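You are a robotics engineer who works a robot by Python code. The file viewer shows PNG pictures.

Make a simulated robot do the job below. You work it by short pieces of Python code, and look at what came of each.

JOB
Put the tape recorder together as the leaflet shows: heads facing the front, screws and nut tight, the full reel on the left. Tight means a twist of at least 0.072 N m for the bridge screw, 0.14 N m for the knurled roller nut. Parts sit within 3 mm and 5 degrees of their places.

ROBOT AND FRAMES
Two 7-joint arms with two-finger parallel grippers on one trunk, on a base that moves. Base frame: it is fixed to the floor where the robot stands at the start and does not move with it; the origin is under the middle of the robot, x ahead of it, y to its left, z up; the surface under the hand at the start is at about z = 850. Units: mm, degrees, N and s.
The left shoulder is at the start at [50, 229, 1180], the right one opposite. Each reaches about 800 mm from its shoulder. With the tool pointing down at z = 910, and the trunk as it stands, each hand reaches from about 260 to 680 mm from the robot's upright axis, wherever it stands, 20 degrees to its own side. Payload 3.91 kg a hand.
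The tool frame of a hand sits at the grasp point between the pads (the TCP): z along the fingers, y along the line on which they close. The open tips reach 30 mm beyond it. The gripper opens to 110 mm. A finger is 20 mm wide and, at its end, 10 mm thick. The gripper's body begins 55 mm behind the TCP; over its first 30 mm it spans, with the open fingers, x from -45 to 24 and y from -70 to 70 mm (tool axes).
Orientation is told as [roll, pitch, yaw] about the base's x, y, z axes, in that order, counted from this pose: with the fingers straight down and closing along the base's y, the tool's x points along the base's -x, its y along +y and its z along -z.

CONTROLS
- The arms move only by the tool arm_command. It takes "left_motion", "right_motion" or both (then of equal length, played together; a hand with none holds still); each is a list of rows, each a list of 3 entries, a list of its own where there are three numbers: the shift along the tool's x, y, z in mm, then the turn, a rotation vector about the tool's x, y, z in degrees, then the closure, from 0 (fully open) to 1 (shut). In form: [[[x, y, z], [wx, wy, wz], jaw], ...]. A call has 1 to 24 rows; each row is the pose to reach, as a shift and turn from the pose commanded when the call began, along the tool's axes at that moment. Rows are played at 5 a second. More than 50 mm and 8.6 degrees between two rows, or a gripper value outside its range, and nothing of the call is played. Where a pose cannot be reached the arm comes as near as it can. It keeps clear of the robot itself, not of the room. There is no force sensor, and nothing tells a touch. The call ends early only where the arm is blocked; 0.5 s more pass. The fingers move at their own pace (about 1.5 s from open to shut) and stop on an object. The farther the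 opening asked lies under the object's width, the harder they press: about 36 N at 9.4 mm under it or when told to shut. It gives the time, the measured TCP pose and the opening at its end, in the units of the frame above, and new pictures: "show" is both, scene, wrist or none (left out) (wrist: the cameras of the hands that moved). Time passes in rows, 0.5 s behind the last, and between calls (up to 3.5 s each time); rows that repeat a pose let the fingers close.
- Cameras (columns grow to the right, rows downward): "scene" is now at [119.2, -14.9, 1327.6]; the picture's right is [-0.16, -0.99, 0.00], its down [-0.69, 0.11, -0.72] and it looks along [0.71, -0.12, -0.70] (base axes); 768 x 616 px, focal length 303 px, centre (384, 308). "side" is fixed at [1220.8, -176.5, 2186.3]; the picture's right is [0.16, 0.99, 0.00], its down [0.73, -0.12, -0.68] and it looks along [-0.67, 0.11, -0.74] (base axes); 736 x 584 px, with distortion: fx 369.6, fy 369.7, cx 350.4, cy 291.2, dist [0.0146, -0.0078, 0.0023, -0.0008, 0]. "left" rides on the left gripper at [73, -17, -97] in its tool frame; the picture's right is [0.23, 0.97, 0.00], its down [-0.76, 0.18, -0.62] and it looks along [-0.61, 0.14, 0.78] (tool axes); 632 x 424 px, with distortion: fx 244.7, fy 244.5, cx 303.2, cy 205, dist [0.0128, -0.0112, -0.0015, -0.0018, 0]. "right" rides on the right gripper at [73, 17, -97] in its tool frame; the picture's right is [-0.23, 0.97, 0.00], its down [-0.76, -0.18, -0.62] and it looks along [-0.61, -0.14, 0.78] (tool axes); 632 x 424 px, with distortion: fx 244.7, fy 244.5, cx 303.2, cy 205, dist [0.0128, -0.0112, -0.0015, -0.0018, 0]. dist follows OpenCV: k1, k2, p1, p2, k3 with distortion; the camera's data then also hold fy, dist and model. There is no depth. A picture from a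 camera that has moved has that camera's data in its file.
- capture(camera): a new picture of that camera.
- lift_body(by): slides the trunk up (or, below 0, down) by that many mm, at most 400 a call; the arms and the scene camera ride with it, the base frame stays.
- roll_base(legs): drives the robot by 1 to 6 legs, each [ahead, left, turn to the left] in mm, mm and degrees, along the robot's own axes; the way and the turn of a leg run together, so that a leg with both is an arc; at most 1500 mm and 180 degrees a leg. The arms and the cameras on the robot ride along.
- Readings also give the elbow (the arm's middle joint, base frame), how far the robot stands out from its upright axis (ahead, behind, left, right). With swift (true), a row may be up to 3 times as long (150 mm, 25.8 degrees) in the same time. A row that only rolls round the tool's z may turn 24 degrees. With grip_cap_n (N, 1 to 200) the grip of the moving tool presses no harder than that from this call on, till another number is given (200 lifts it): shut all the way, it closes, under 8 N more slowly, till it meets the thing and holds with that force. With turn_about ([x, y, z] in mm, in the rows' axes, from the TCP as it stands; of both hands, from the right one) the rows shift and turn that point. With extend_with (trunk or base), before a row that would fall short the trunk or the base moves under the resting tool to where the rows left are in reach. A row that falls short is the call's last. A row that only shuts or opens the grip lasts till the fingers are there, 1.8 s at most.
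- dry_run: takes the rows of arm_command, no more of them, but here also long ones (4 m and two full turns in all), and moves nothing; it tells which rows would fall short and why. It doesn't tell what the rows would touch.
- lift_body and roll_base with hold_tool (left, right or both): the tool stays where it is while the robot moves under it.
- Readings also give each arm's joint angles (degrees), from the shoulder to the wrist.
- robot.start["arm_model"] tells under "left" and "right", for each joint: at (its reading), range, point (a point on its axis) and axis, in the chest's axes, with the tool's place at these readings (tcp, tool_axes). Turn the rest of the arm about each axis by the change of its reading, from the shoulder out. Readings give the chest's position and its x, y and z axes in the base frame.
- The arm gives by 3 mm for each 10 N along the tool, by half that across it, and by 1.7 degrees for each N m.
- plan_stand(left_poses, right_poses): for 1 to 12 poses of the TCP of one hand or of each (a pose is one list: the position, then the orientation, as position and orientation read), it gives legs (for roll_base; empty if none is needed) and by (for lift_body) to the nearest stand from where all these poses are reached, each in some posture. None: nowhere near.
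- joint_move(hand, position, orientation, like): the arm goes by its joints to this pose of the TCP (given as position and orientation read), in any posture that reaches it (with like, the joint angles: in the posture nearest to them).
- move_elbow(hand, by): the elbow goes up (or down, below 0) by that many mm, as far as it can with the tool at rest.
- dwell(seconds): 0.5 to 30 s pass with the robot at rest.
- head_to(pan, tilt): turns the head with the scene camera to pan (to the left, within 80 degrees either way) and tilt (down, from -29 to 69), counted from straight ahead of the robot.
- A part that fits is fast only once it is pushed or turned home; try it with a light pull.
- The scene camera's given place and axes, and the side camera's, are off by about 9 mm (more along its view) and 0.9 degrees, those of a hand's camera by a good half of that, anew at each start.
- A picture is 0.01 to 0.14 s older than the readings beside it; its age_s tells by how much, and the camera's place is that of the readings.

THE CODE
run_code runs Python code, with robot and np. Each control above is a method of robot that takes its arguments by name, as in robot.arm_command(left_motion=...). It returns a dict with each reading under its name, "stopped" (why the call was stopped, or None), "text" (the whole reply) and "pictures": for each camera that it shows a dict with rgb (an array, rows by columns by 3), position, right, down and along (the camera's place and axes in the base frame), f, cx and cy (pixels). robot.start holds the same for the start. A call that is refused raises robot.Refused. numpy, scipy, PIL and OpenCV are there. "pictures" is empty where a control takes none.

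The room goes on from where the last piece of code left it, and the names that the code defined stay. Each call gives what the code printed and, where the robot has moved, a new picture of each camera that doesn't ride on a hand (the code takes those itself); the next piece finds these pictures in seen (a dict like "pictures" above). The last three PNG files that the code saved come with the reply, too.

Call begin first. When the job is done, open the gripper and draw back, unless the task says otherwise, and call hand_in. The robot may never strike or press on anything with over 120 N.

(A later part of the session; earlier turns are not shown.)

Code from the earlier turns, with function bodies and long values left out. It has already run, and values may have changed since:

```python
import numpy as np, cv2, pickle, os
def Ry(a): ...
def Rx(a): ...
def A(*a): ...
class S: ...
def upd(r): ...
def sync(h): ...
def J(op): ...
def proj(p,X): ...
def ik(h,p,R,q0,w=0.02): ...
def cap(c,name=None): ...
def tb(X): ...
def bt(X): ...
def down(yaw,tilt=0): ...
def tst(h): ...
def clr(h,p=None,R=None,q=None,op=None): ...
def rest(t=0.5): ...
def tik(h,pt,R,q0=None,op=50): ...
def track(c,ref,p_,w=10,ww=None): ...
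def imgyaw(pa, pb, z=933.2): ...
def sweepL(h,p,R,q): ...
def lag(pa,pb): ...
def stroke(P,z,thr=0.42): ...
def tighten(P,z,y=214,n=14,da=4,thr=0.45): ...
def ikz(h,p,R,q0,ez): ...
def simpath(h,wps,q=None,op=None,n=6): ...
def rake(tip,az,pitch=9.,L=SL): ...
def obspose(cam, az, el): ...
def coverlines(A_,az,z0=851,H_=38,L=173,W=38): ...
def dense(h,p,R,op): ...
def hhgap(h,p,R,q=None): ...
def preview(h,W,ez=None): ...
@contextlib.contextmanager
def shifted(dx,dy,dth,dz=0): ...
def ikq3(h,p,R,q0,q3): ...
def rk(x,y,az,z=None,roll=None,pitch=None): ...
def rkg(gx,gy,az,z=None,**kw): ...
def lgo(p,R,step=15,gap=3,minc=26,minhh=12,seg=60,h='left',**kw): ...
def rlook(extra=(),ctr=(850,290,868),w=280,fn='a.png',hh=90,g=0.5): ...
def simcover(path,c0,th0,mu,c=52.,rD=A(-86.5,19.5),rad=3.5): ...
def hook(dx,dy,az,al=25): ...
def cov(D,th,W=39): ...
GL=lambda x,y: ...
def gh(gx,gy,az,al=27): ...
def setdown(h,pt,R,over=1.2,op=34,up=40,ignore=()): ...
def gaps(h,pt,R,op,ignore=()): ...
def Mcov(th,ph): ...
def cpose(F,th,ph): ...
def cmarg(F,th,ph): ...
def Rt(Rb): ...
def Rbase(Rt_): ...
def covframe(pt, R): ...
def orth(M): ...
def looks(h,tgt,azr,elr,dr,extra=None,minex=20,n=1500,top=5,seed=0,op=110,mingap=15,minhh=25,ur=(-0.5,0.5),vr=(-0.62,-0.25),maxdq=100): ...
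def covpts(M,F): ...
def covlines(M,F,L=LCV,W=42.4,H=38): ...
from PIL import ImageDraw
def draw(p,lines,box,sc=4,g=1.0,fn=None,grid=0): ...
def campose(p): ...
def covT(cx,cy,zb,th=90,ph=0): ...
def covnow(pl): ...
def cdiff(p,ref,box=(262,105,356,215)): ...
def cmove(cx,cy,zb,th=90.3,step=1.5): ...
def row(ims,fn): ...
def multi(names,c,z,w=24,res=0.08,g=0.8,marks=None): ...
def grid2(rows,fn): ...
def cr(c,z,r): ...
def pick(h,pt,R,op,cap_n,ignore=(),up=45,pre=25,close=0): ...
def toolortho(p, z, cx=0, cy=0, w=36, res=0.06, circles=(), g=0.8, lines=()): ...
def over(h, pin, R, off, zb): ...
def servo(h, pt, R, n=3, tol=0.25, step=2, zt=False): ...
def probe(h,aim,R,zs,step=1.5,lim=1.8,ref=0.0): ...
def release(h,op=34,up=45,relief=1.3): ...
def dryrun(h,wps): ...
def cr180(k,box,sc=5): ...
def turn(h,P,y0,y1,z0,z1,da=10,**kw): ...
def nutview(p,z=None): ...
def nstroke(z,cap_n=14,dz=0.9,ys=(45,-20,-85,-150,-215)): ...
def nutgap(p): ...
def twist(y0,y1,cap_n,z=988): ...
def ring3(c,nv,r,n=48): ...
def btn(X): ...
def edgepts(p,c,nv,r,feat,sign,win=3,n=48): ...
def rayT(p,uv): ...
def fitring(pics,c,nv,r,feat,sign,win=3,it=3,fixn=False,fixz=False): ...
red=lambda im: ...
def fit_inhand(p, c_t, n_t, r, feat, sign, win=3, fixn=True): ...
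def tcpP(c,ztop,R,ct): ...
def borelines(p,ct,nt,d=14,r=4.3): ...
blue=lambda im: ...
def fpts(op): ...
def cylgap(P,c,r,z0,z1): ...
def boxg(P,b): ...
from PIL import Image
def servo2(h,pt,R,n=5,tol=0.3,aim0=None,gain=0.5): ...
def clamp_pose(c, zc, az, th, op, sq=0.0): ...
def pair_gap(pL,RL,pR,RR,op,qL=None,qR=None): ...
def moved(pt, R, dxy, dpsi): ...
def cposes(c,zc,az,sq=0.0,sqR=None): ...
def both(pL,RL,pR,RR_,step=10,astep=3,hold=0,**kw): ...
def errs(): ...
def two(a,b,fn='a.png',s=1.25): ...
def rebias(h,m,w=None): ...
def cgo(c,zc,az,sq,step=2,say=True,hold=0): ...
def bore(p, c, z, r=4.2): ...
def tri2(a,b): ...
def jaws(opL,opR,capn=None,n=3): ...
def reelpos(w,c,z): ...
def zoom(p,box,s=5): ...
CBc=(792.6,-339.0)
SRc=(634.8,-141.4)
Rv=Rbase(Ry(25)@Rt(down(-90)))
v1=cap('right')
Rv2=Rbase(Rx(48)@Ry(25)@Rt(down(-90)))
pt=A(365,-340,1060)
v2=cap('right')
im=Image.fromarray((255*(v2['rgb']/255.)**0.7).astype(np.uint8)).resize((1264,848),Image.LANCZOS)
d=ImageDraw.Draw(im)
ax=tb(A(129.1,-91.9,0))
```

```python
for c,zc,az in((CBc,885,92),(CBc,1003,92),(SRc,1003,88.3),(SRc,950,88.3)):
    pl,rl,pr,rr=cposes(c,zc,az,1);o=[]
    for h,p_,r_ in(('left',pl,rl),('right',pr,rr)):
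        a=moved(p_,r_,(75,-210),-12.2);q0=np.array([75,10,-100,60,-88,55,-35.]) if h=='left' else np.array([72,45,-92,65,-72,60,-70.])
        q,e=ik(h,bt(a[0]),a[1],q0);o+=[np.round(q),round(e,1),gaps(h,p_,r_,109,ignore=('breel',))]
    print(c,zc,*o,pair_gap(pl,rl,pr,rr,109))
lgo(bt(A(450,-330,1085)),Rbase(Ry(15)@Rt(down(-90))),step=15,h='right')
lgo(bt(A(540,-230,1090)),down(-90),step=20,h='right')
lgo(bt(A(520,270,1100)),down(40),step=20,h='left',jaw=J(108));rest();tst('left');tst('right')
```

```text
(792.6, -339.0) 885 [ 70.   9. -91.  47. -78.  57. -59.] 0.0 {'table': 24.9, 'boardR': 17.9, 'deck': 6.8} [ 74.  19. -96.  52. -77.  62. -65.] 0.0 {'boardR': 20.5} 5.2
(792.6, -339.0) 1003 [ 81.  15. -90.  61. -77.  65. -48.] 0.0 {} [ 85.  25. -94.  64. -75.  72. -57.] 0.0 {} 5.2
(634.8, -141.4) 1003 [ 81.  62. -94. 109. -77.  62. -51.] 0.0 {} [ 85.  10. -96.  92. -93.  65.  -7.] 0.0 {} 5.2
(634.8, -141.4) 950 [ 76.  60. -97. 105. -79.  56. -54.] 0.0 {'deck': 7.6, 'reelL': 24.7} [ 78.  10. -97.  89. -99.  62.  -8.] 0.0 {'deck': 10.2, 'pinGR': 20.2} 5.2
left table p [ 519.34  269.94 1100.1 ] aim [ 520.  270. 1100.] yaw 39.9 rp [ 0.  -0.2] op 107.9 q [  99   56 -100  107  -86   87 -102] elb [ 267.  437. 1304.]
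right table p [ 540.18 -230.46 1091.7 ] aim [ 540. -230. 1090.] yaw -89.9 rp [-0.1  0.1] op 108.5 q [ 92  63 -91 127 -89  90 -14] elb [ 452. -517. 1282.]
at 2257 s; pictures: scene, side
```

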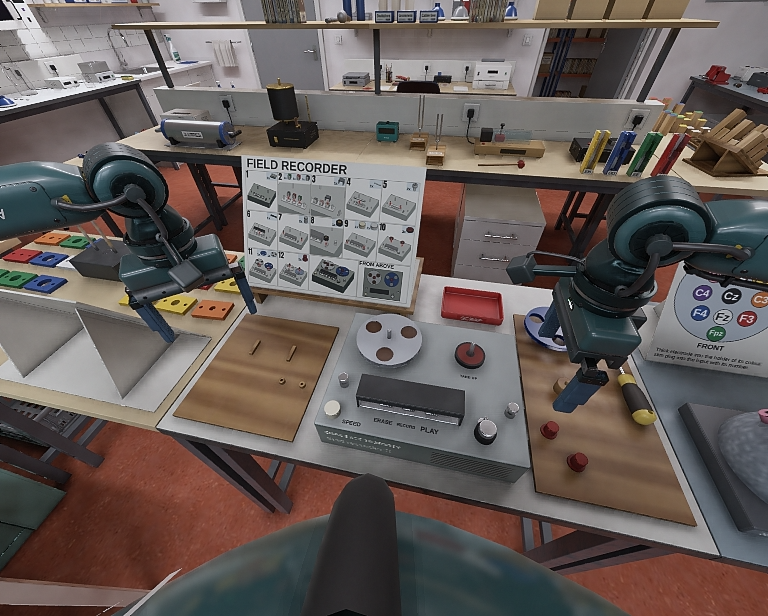

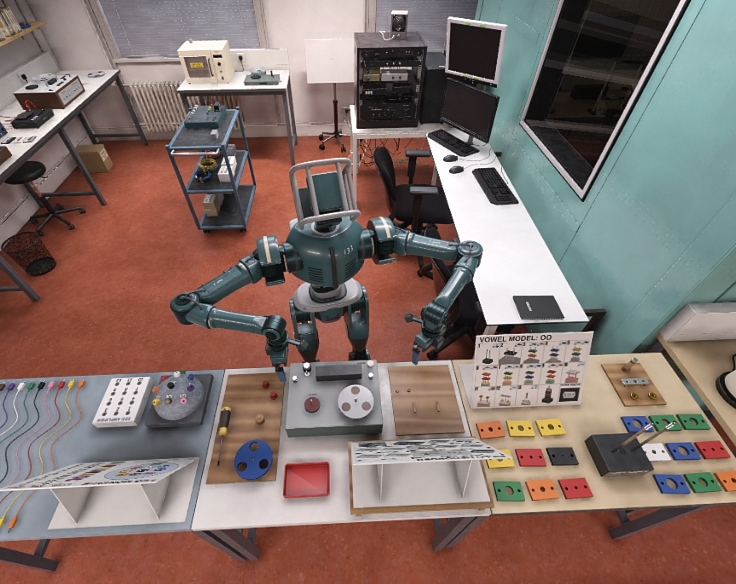

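```python
r=robot.roll_base(legs=[[0,0,-12.2],[0,-210,0]]);upd(r);print(r['stopped'])
r=robot.roll_base(legs=[[75,0,0]]);upd(r);print(r['stopped']);rest()
sync('left');sync('right');tst('left');tst('right')
print([l for l in S.last['text'].split('\n') if l.startswith(('robot x','chest','trunk'))])
THL,THR=23,24
for c,zc,az,sq in((CBc,885,92,-4),(CBc,1003,92,-4),(SRc,1003,88.3,1),(SRc,950,88.3,1),(SRc,952,88.3,-10)):
    pl,rl,pr,rr=cposes(c,zc,az,sq);o=[]
    for h,p_,r_ in(('left',pl,rl),('right',pr,rr)):
        t=tik(h,p_,r_);o+=[t[0],t[1],t[3],gaps(h,p_,r_,109,ignore=('breel',))]
    print(c,zc,*o,pair_gap(pl,rl,pr,rr,109))
```

```text
None
stopped in leg 1: the robot was blocked (the scanner: something stands in the base's way); the commanded pose is now the measured one
left table p [ 650.61  -27.74 1100.8 ] aim [ 650.61  -27.74 1100.8 ] yaw 27.8 rp [ 0.  -0.2] op 107.9 q [  99   56 -100  107  -86   87 -102] elb [ 442.  190. 1307.]
right table p [ 563.11 -521.67 1091.  ] aim [ 563.11 -521.67 1091.  ] yaw -102.2 rp [0.  0.1] op 108.5 q [ 92  63 -91 127 -89  90 -14] elb [ 413. -782. 1280.]
['trunk travel left (down, up): [-497.0, 6.0]', 'robot x, y, heading: [168.1, -310.2, -7.2]', 'chest position: [166.5, -309.8, 1276.7]', 'chest axes: [[0.9921, -0.1257, 0.0], [0.1257, 0.9921, 0.0], [0.0, 0.0, 1.0]]']
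(792.6, -339.0) 885 [ 72.   6. -94.  41. -77.  59. -60.] 0.02 {} {'boardR': 19.2, 'deck': 10.5} [ 68.  18. -83.  45. -82.  66. -73.] 0.04 {'eeg': (55, 39)} {'boardR': 18.9} 14.0
(792.6, -339.0) 1003 [ 84.  12. -94.  56. -75.  67. -49.] 0.01 {} {} [ 78.  25. -82.  59. -80.  75. -62.] 0.02 {'eeg': (101, 67)} {} 14.0
(634.8, -141.4) 1003 [  88.   59. -101.  107.  -77.   62.  -49.] 0.01 {} {} [ 77.  13. -89.  92. -98.  65. -11.] 0.01 {} {} 4.0
(634.8, -141.4) 950 [  81.   57. -103.  104.  -81.   56.  -51.] 0.01 {} {'deck': 8.9} [  72.   12.  -91.   88. -102.   61.  -13.] 0.01 {} {'deck': 8.6, 'pinGR': 19.7} 4.0
(634.8, -141.4) 952 [  82.   58. -103.  103.  -80.   57.  -53.] 0.01 {} {'deck': 10.9, 'reelL': 17.5} [  72.   14.  -91.   90. -102.   61.  -13.] 0.01 {} {'deck': 10.6, 'pinGR': 19.8} 26.0
at 2265 s; pictures: scene, side
```

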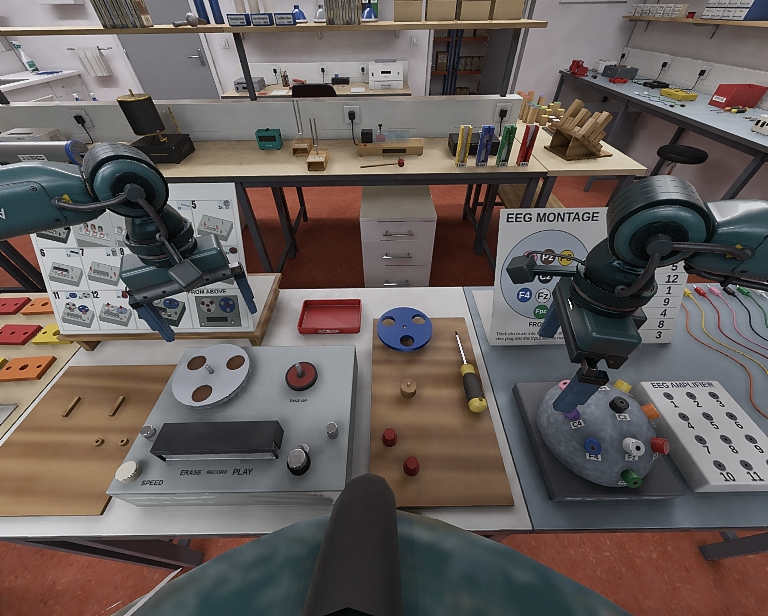

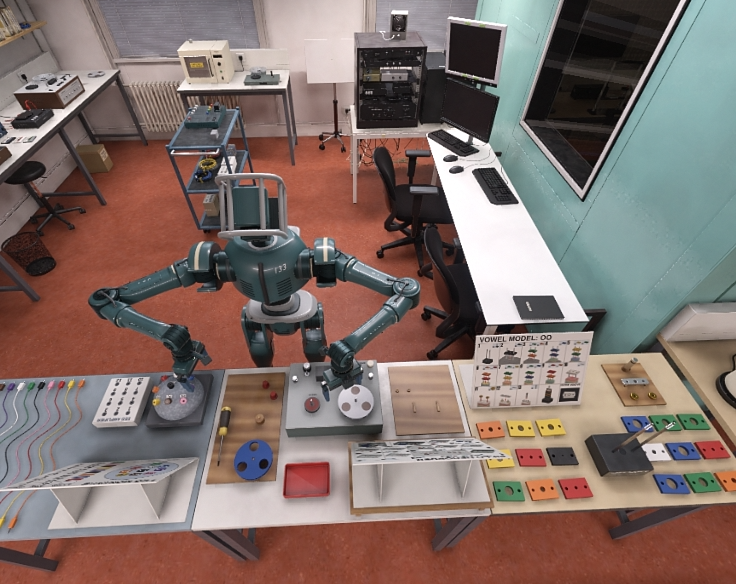

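```python
AZS,AZD=92.0,88.2
dL,dR=A(0,0,0),A(0,0,0)
pl,rl,pr,rr=cposes(SRc,1050,AZD,-40)
lgo(bt(pl),rl,step=20,h='left');lgo(bt(pr),rr,step=20,h='right',jaw=J(108));rest();errs()
EE=[];REH=[]
for z,sq in((1040,-4),(1015,-4),(995,-4),(984,-4),(976,-4),(972,-4)):
    EE.append(cgo(SRc,z,AZD,sq,step=6));REH.append((cap('left'),cap('right')))
print(np.mean([e[0][0] for e in EE],0),np.mean([e[1][0] for e in EE],0))
two(*REH[-1])
im1=multi([r_[0] for r_ in REH[-3:]],SRc,979,w=16,res=0.04);im2=multi([r_[1] for r_ in REH[-3:]],SRc,979,w=16,res=0.04)
Image.fromarray(np.vstack([np.hstack([np.array(i) for i in im1]),np.hstack([np.array(i) for i in im2])])).save('b.png')
```

```text
eL [-0.3  0.1 -1.3] [0.  0.1 0. ] eR [0.4 1.3 0.3] [0.1 0.2 0. ] op 107.9 108.5
z 1040 sq -4 eL [-0.2 -1.1  0.5] [0.  0.1 0.2] eR [1.9 0.7 1.3] [0.1 0.3 0.2] op 107.9 108.5
z 1015 sq -4 eL [-1.4 -1.1 -1.3] [0.  0.1 0. ] eR [ 1.8 -0.3  0.8] [0.  0.2 0.1] op 107.9 108.5
z 995 sq -4 eL [-2.1 -0.6 -1.9] [0.  0.1 0. ] eR [0.7 0.7 1.8] [0.  0.3 0.3] op 107.9 108.5
z 984 sq -4 eL [-0.8  0.1 -2.6] [0.  0.1 0. ] eR [1.6 1.  2.5] [0.  0.3 0.2] op 107.9 108.5
z 976 sq -4 eL [-0.2 -0.7 -1.9] [0.  0.1 0. ] eR [ 0.8  0.9 -0.1] [ 0.1  0.3 -0. ] op 107.9 108.5
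z 972 sq -4 eL [-1.8 -0.4 -1.3] [0.  0.1 0. ] eR [0.3 1.3 0.9] [0.  0.2 0.1] op 107.9 108.5
[-1.07 -0.62 -1.42] [1.18 0.7  1.16]
at 2284 s; pictures: scene, side, a.png, b.png
```

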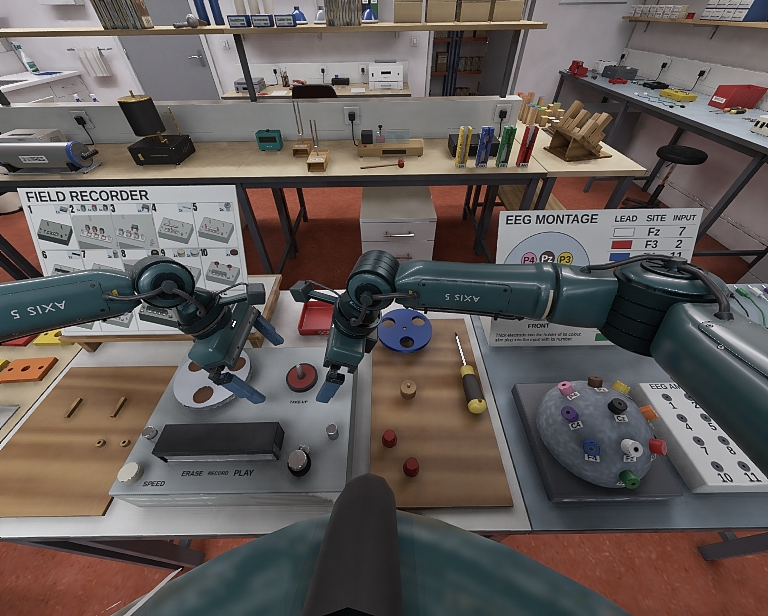

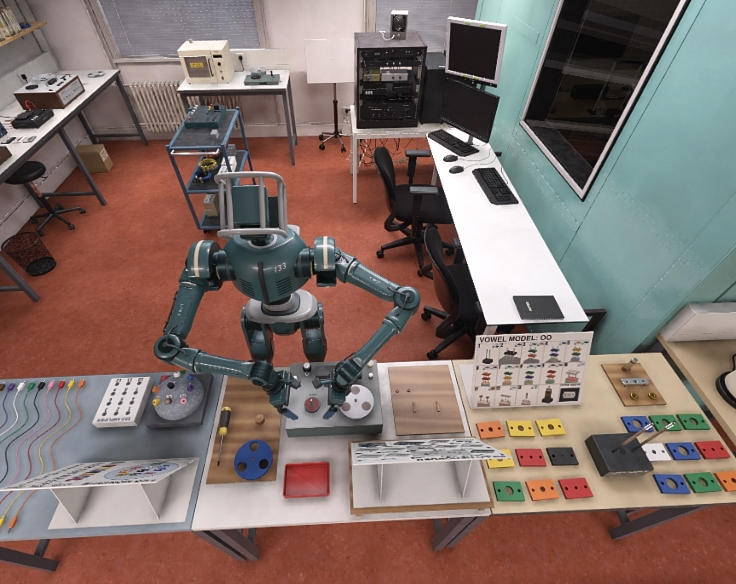

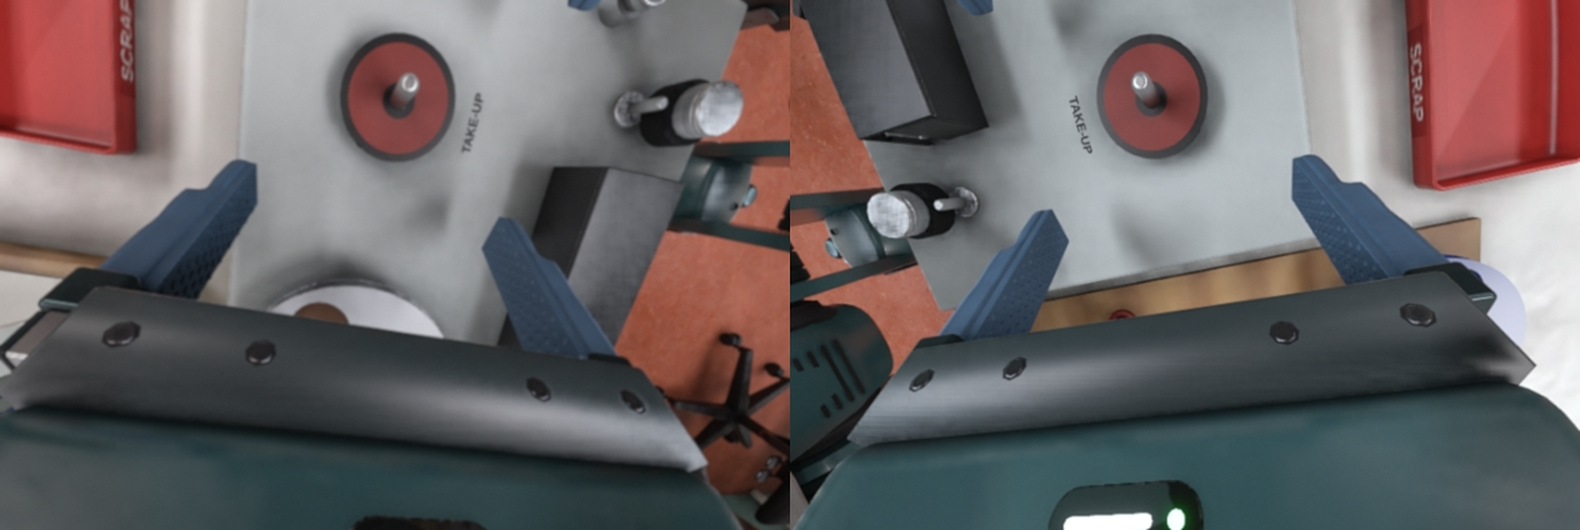

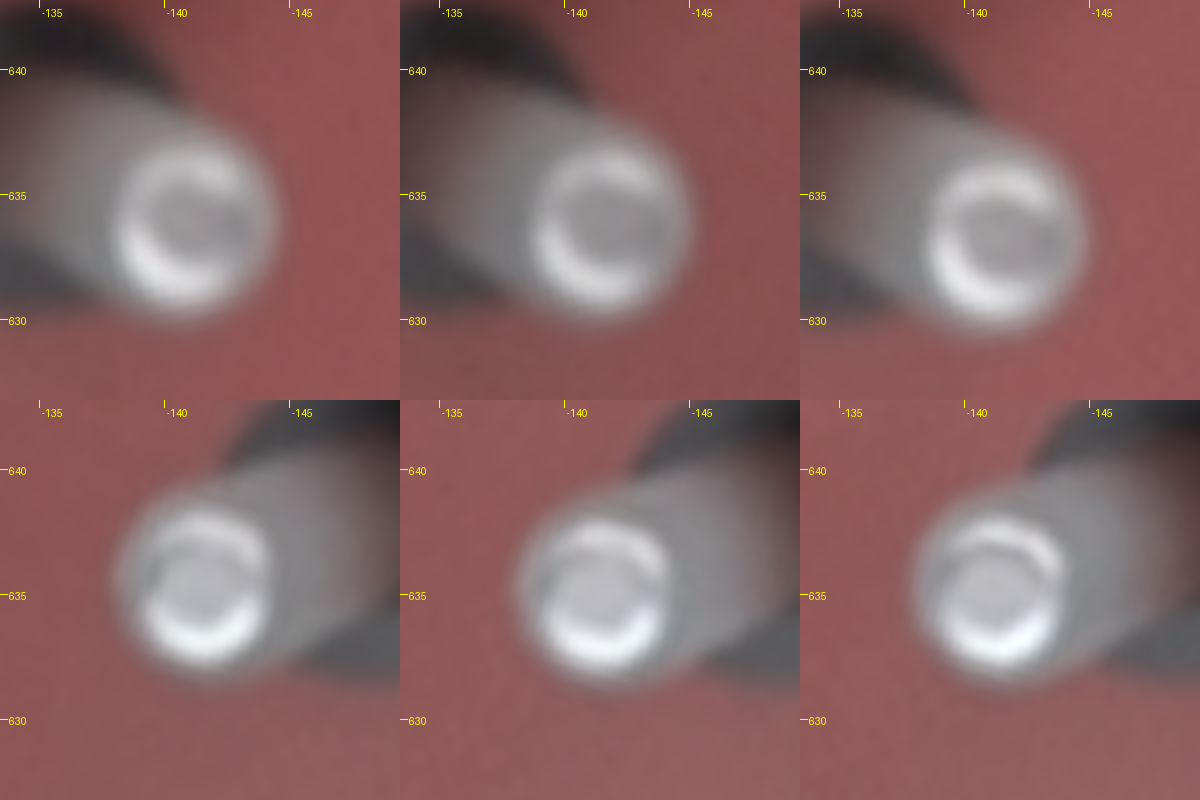

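```python
rebias('left',(-1.1,-0.6,-1.6));rebias('right',(1.1,0.7,1.2))
cgo(SRc,1015,AZD,-5,step=10)
cgo(CBc,1015,AZS,-5,step=18);tst('left');tst('right')
for z in(960,925,905):
    pl,rl,pr,rr=cposes(CBc,z,AZS,-5);print(gaps('left',pl,rl,109,ignore=('breel',)),gaps('right',pr,rr,109,ignore=('breel',)),clr('right'))
    cgo(CBc,z,AZS,-5,step=8)
w=(cap('left'),cap('right'));two(*w);reelpos(w,CBc,893.6)
row(multi(w,CBc,893.6,w=160,res=0.2),'b.png')
```

```text
z 1015 sq -5 eL [1.3 0.6 0.5] [0.1 0.1 0.1] eR [-1.6  1.1  1.5] [0.  0.2 0.1] op 107.9 108.5
z 1015 sq -5 eL [ 0.9 -0.6  0.5] [ 0.2  0.2 -0. ] eR [-1.   0.9  0.9] [ 0.3 -0.2  0.3] op 107.9 108.5
left table p [ 791.33 -276.15 1039.2 ] aim [ 790.38 -275.53 1038.71] yaw 92.1 rp [ 0.2 22.8] op 107.9 q [ 85  12 -95  56 -74  67 -49] elb [ 559.  -11. 1253.]
right table p [ 793.81 -402.02 1039.2 ] aim [ 794.83 -402.88 1038.34] yaw -87.6 rp [ 0.2 24.3] op 108.5 q [ 78  26 -81  60 -80  76 -61] elb [ 535. -631. 1225.]
{} {} {'eeg': (107, 70)}
z 960 sq -5 eL [ 0.2 -0.3 -0.1] [ 0.2  0.2 -0. ] eR [-1.2  0.6 -0.1] [ 0.3 -0.2  0.3] op 107.9 108.5
{} {} {'eeg': (83, 51)}
z 925 sq -5 eL [0.8 0.6 0.1] [ 0.2  0.2 -0. ] eR [-1.5 -0.3 -0.6] [ 0.3 -0.2  0.3] op 107.9 108.5
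{} {} {'eeg': (69, 41)}
z 905 sq -5 eL [0.5 0.  0.3] [ 0.2  0.2 -0. ] eR [-0.2  0.4 -0.5] [ 0.3 -0.2  0.3] op 107.9 108.5
bore L [ 791.19 -339.58  893.6 ] R [ 791.94 -339.25  893.6 ] tri [ 791.26 -339.42  894.27] [ 792.02 -339.42  894.27]
at 2296 s; pictures: scene, side, a.png, b.png
```

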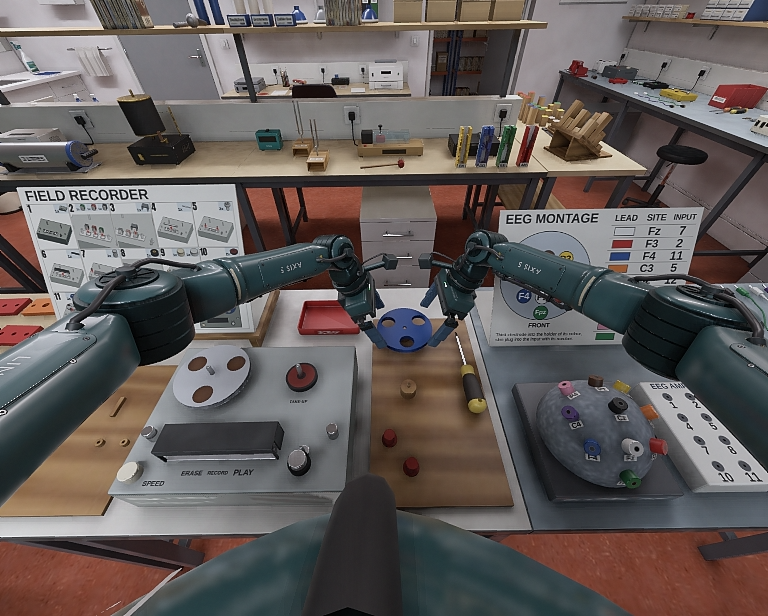

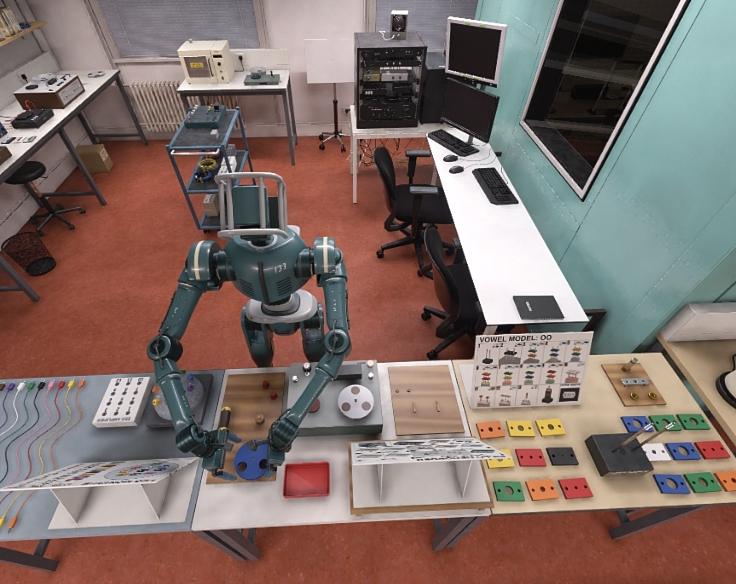

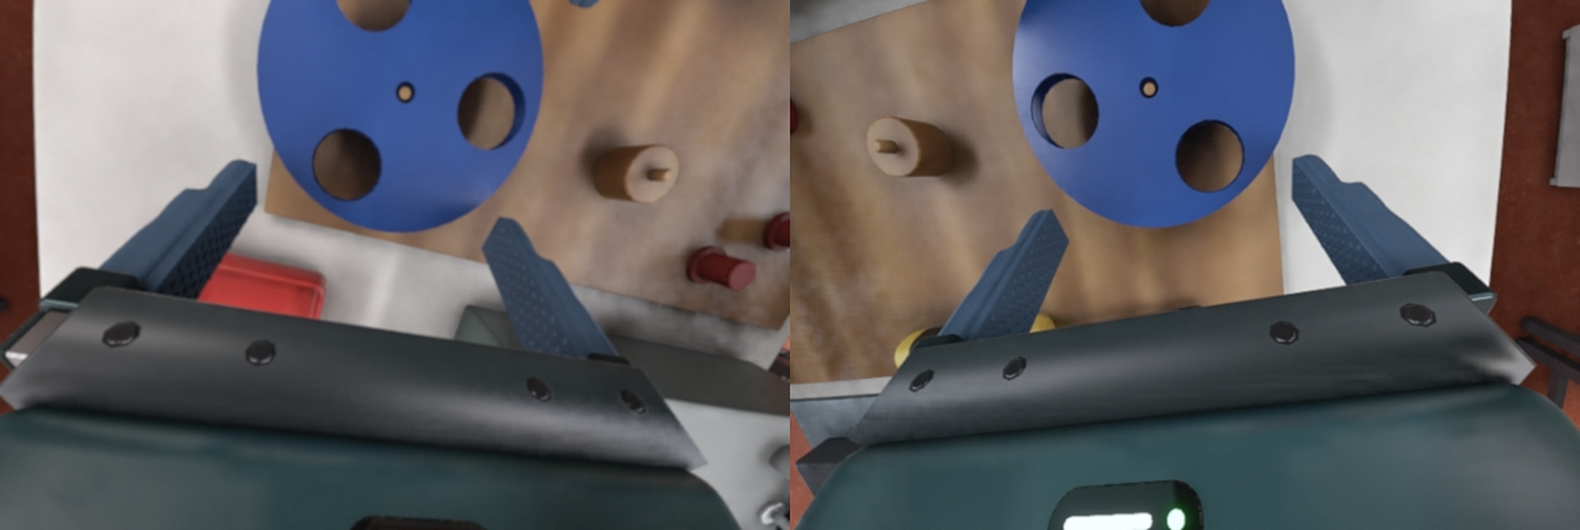

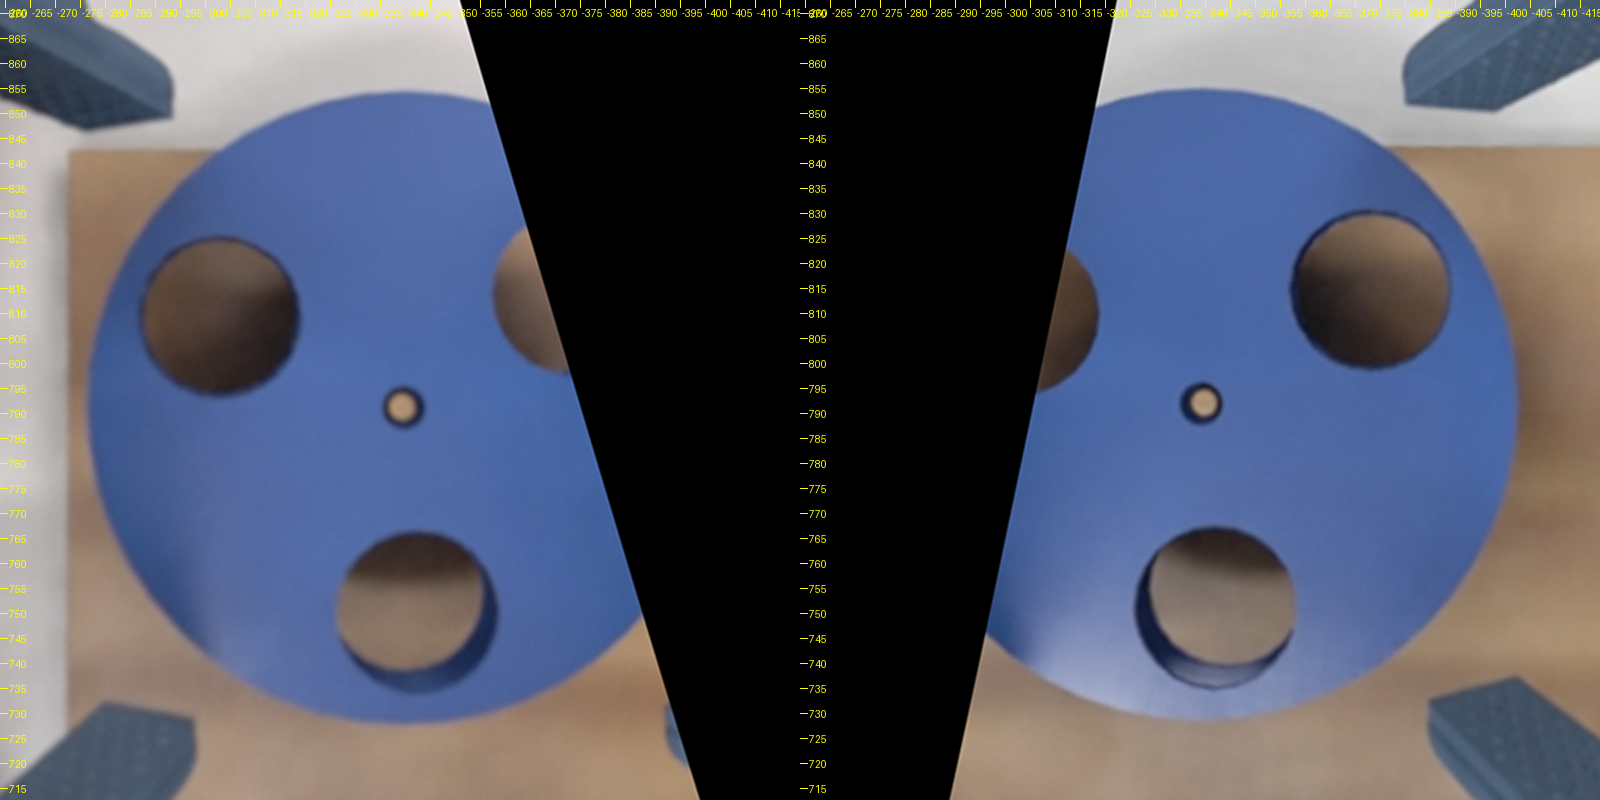

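```python
CBc=(791.6,-339.4);dL,dR=A(-0.9,0,0),A(1.2,-0.3,0.3)
for z,sq in((893,-4),(884.2,-4),(884.2,-1),(884.2,1)): cgo(CBc,z,AZS,sq,step=3)
jaws(85,85,12,n=5)
w0=(cap('left'),cap('right'));reelpos(w0,CBc,893.6)
for z in(882.7,881.2): cgo(CBc,z,AZS,1,step=1.5)
w1=(cap('left'),cap('right'));reelpos(w1,CBc,893.6);two(*w1)
```

```text
z 893 sq -4 eL [0.3 1.  0.2] [ 0.2  0.2 -0. ] eR [-1.4  0.6 -0.1] [ 0.3 -0.1  0.3] op 107.9 108.5
z 884.2 sq -4 eL [-0.3 -0.8 -0. ] [ 0.2  0.3 -0.1] eR [-1.4 -0.1 -0.1] [ 0.3 -0.2  0.3] op 107.9 108.5
z 884.2 sq -1 eL [0.3 0.4 0.7] [ 0.2  0.2 -0. ] eR [-0.7  0.8  0.1] [ 0.3 -0.2  0.3] op 107.9 108.5
z 884.2 sq 1 eL [-0.5 -1.5  0.7] [ 0.2  0.3 -0.1] eR [-0.7 -0.6 -0.1] [ 0.3 -0.2  0.3] op 107.9 108.5
eL [1.2 3.7 0.7] [ 0.4 -0.1  0.5] eR [ 0.2 -4.1 -0.9] [-0.5  0.1  0.1] op 89.9 90.8
bore L [ 791.6  -339.67  893.6 ] R [ 792.81 -339.93  893.6 ] tri [ 791.55 -339.8   893.12] [ 792.75 -339.8   893.12]
z 882.7 sq 1 eL [1.1 3.9 2.2] [ 0.5 -0.3  0.4] eR [-0.2 -4.1  0.6] [-0.4  0.1  0.1] op 89.8 90.8
z 881.2 sq 1 eL [1.8 3.8 3.7] [0.6 0.1 0. ] eR [ 0.1 -4.6  1.7] [-0.2 -0.1  0. ] op 89.6 90.3
bore L [ 792.2  -339.64  893.6 ] R [ 793.5  -339.97  893.6 ] tri [ 792.13 -339.79  893.  ] [ 793.42 -339.79  893.  ]
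at 2307 s; pictures: scene, side, a.png
```

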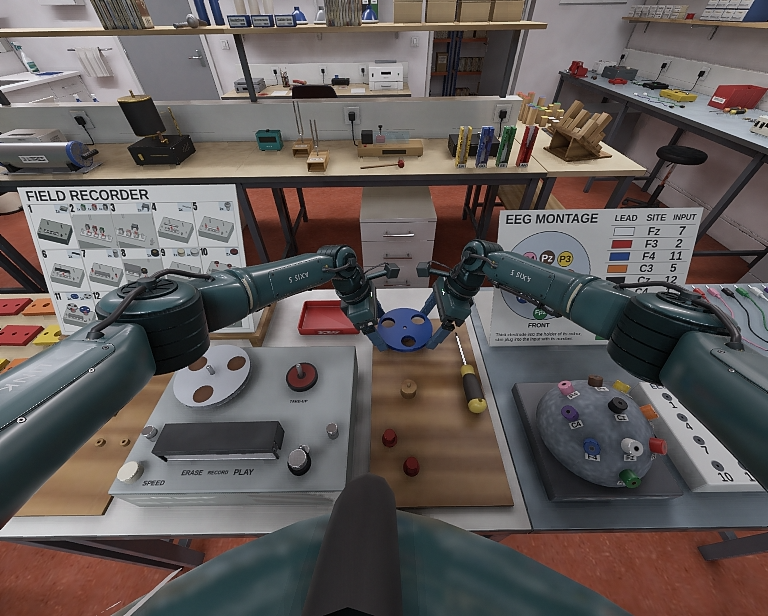

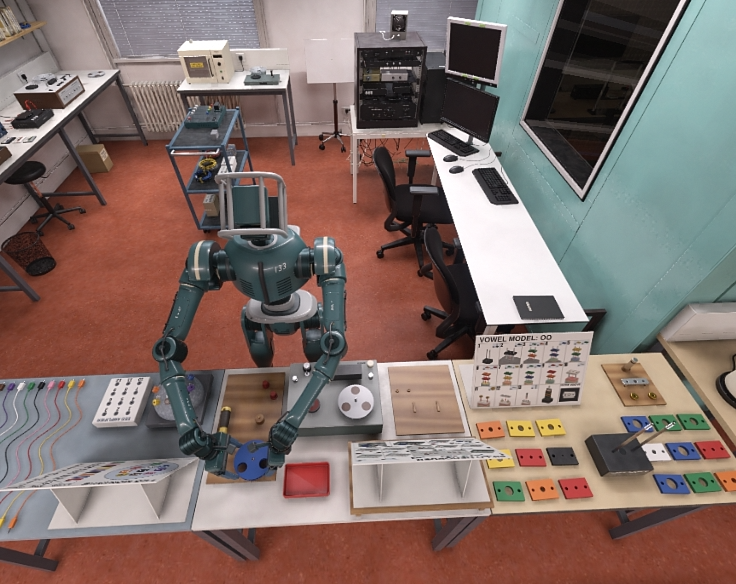

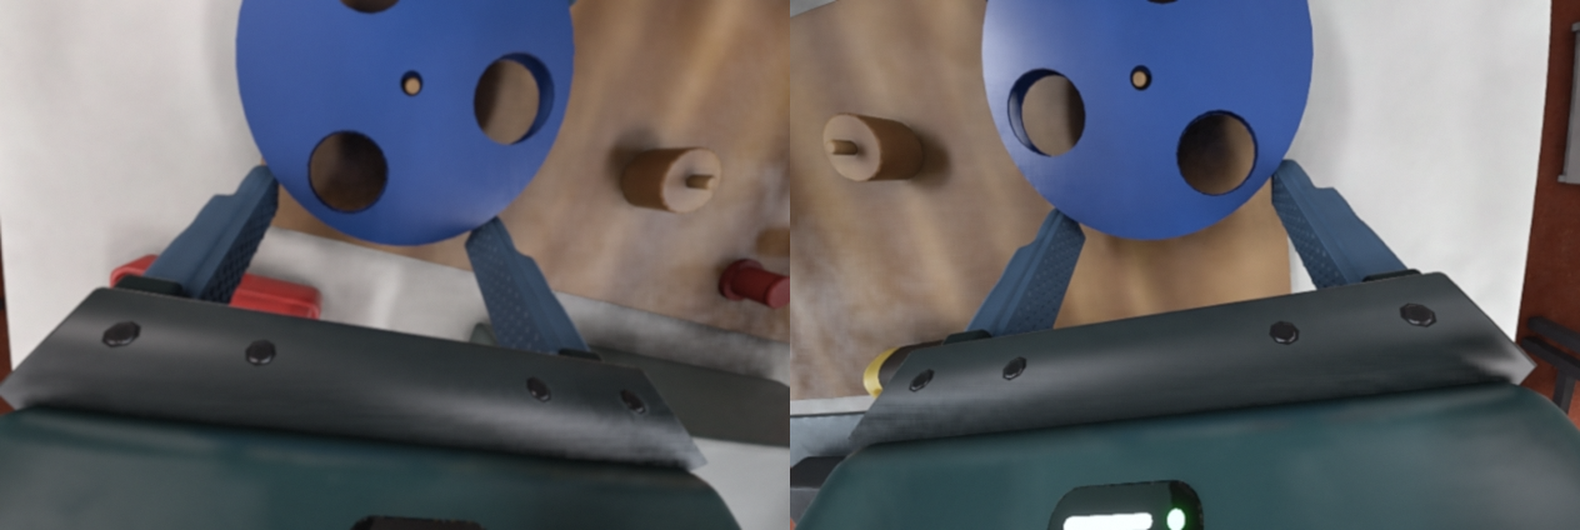

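```python
for z in(885,889,893,898,906):
    cgo(CBc,z,AZS,1.0,step=1.5)
    w=(cap('left'),cap('right'));t=reelpos(w,(792,-339.7),z+9)
ok=abs(t[0][2]-(z+9))<3.5
if ok:
    for z in(950,1003): cgo(CBc,z,AZS,1.0,step=5)
    w=(cap('left'),cap('right'));t=reelpos(w,(792,-339.7),z+9)
two(*w)
```

```text
z 885 sq 1.0 eL [ 1.5  3.  -0.1] [0.7 0.2 0.2] eR [ 0.2 -4.7 -1.1] [-0.5  0.3 -0. ] op 89.5 89.9
bore L [ 791.92 -340.07  894.  ] R [ 793.54 -340.31  894.  ] tri [ 791.87 -340.18  893.55] [ 793.48 -340.18  893.55]
z 889 sq 1.0 eL [2.  5.3 0.6] [0.7 0.1 0.4] eR [-0.6 -4.4 -1.7] [-0.5  0.3  0.1] op 89.4 90.0
bore L [ 791.86 -339.82  898.  ] R [ 793.38 -339.33  898.  ] tri [ 791.96 -339.58  898.91] [ 793.51 -339.58  898.91]
z 893 sq 1.0 eL [ 1.4  4.5 -0.2] [0.7 0.2 0.2] eR [-0.3 -5.  -2.3] [-0.5  0.3  0.1] op 89.3 89.8
bore L [ 792.01 -340.09  902.  ] R [ 793.82 -340.1   902.  ] tri [ 792.   -340.1   901.98] [ 793.81 -340.1   901.98]
z 898 sq 1.0 eL [1.5 4.2 0.4] [0.8 0.  0.1] eR [-0.9 -4.4 -0.7] [-0.7 -0.   0.1] op 89.2 89.3
bore L [ 791.73 -340.23  907.  ] R [ 792.94 -339.89  907.  ] tri [ 791.8  -340.06  907.64] [ 793.03 -340.06  907.64]
z 906 sq 1.0 eL [ 0.3  3.9 -1.8] [0.5 0.  0. ] eR [-0.3 -6.3 -0.7] [-0.6  0.1  0.1] op 88.4 89.0
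bore L [ 791.8  -340.49  915.  ] R [ 793.34 -340.57  915.  ] tri [ 791.78 -340.53  914.85] [ 793.32 -340.53  914.85]
z 950 sq 1.0 eL [2.7 3.7 0.2] [0.7 0.1 0. ] eR [-0.8 -5.2 -0.5] [-0.6  0.1 -0. ] op 88.4 88.8
z 1003 sq 1.0 eL [-0.1  5.2 -0.4] [ 0.7 -0.2  0.5] eR [-0.2 -4.6 -0.8] [-0.6  0.1  0.1] op 88.1 88.6
bore L [ 791.86 -339.23 1012.  ] R [ 792.83 -339.87 1012.  ] tri [ 791.73 -339.54 1010.81] [ 792.67 -339.54 1010.81]
at 2322 s; pictures: scene, side, a.png
```

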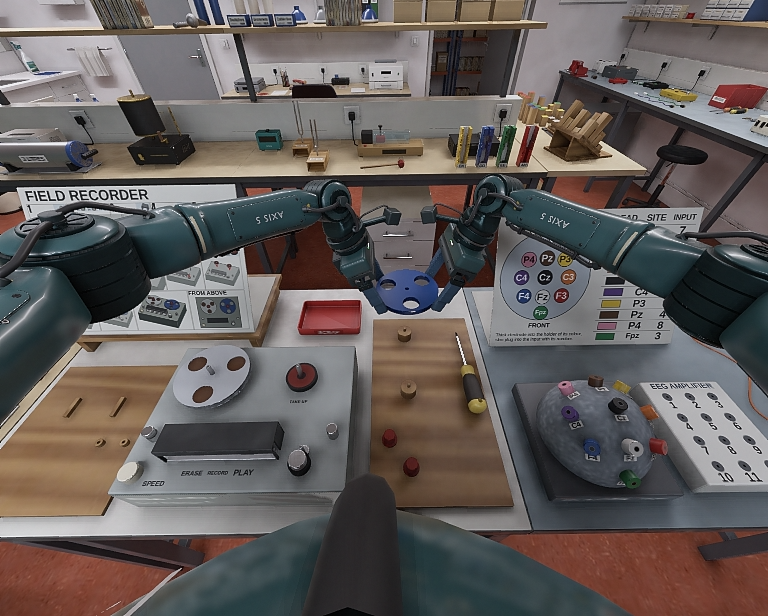

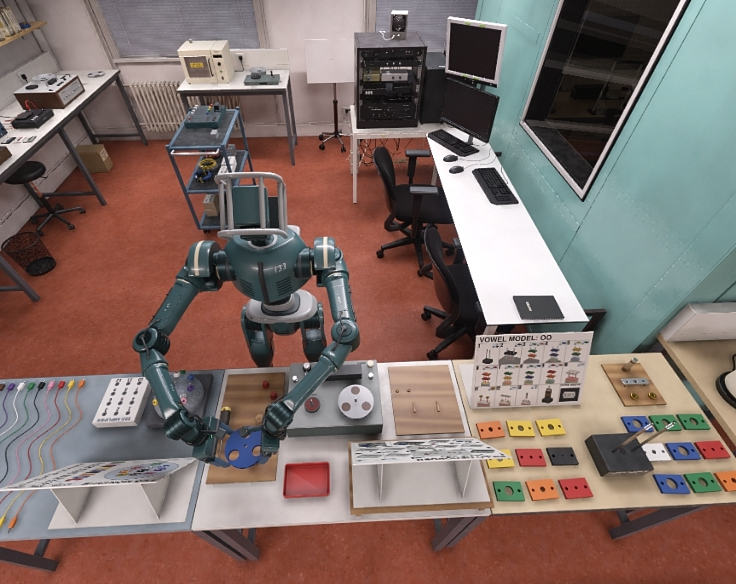

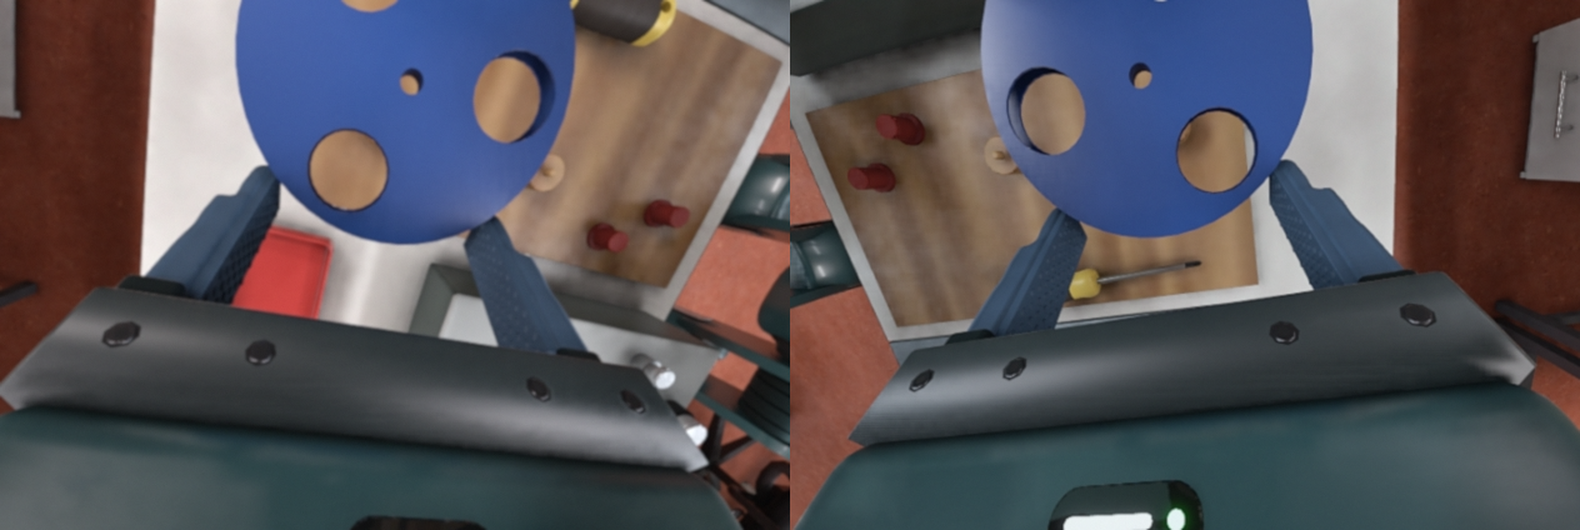

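```python
c0,c1=A(*CBc),A(633.6,-141.2)
for f in(0.33,0.66,1.0):
    c=c0+(c1-c0)*f;cgo(c,1003,AZS+(AZD-AZS)*f,1.0,step=7)
    w=(cap('left'),cap('right'));t=reelpos(w,c+A(0.7,-0.2),1011.5)
for z in(993,985):
    cgo(c1,z,AZD,1.0,step=3);w=(cap('left'),cap('right'));t=reelpos(w,c1+A(0.7,-0.2),z+8.5)
two(*w)
row(multi(w,(634.4,-141.5),t[0][2],w=24,res=0.04),'b.png')
```

```text
z 1003 sq 1.0 eL [1.  3.3 0.7] [ 0.6 -0.2  0.2] eR [-0.4 -5.3 -1.2] [-0.6  0.1  0. ] op 88.1 87.9
bore L [ 739.26 -274.65 1011.5 ] R [ 741.02 -274.13 1011.5 ] tri [ 739.37 -274.4  1012.45] [ 741.14 -274.4  1012.45]
z 1003 sq 1.0 eL [ 2.4  5.1 -0.1] [ 0.9 -0.   0.4] eR [ 0.5 -3.8 -1.2] [-1.   0.3  0.2] op 87.7 87.8
bore L [ 688.16 -208.71 1011.5 ] R [ 689.39 -208.09 1011.5 ] tri [ 688.31 -208.42 1012.66] [ 689.54 -208.42 1012.66]
z 1003 sq 1.0 eL [ 2.   4.5 -1.1] [ 1.  -0.1  0.5] eR [ 0.6 -4.4 -1.4] [-0.9  0.3  0.3] op 87.6 87.9
bore L [ 634.   -141.45 1011.5 ] R [ 635.31 -140.22 1011.5 ] tri [ 634.3  -140.88 1013.77] [ 635.58 -140.88 1013.77]
z 993 sq 1.0 eL [0.6 5.9 0.8] [ 1.  -0.1  0.6] eR [-0.8 -4.  -1.2] [-0.9  0.3  0.3] op 87.6 87.9
bore L [ 633.33 -140.93 1001.5 ] R [ 634.83 -140.21 1001.5 ] tri [ 633.51 -140.6  1002.83] [ 634.99 -140.6  1002.83]
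z 985 sq 1.0 eL [ 2.1  3.5 -1.1] [ 0.9 -0.   0.6] eR [ 0.4 -6.1 -1.6] [-0.9  0.3  0.3] op 87.6 87.9
bore L [ 634.15 -141.74  993.5 ] R [ 635.5  -142.22  993.5 ] tri [ 634.03 -141.96  992.62] [ 635.39 -141.96  992.62]
at 2335 s; pictures: scene, side, a.png, b.png
```

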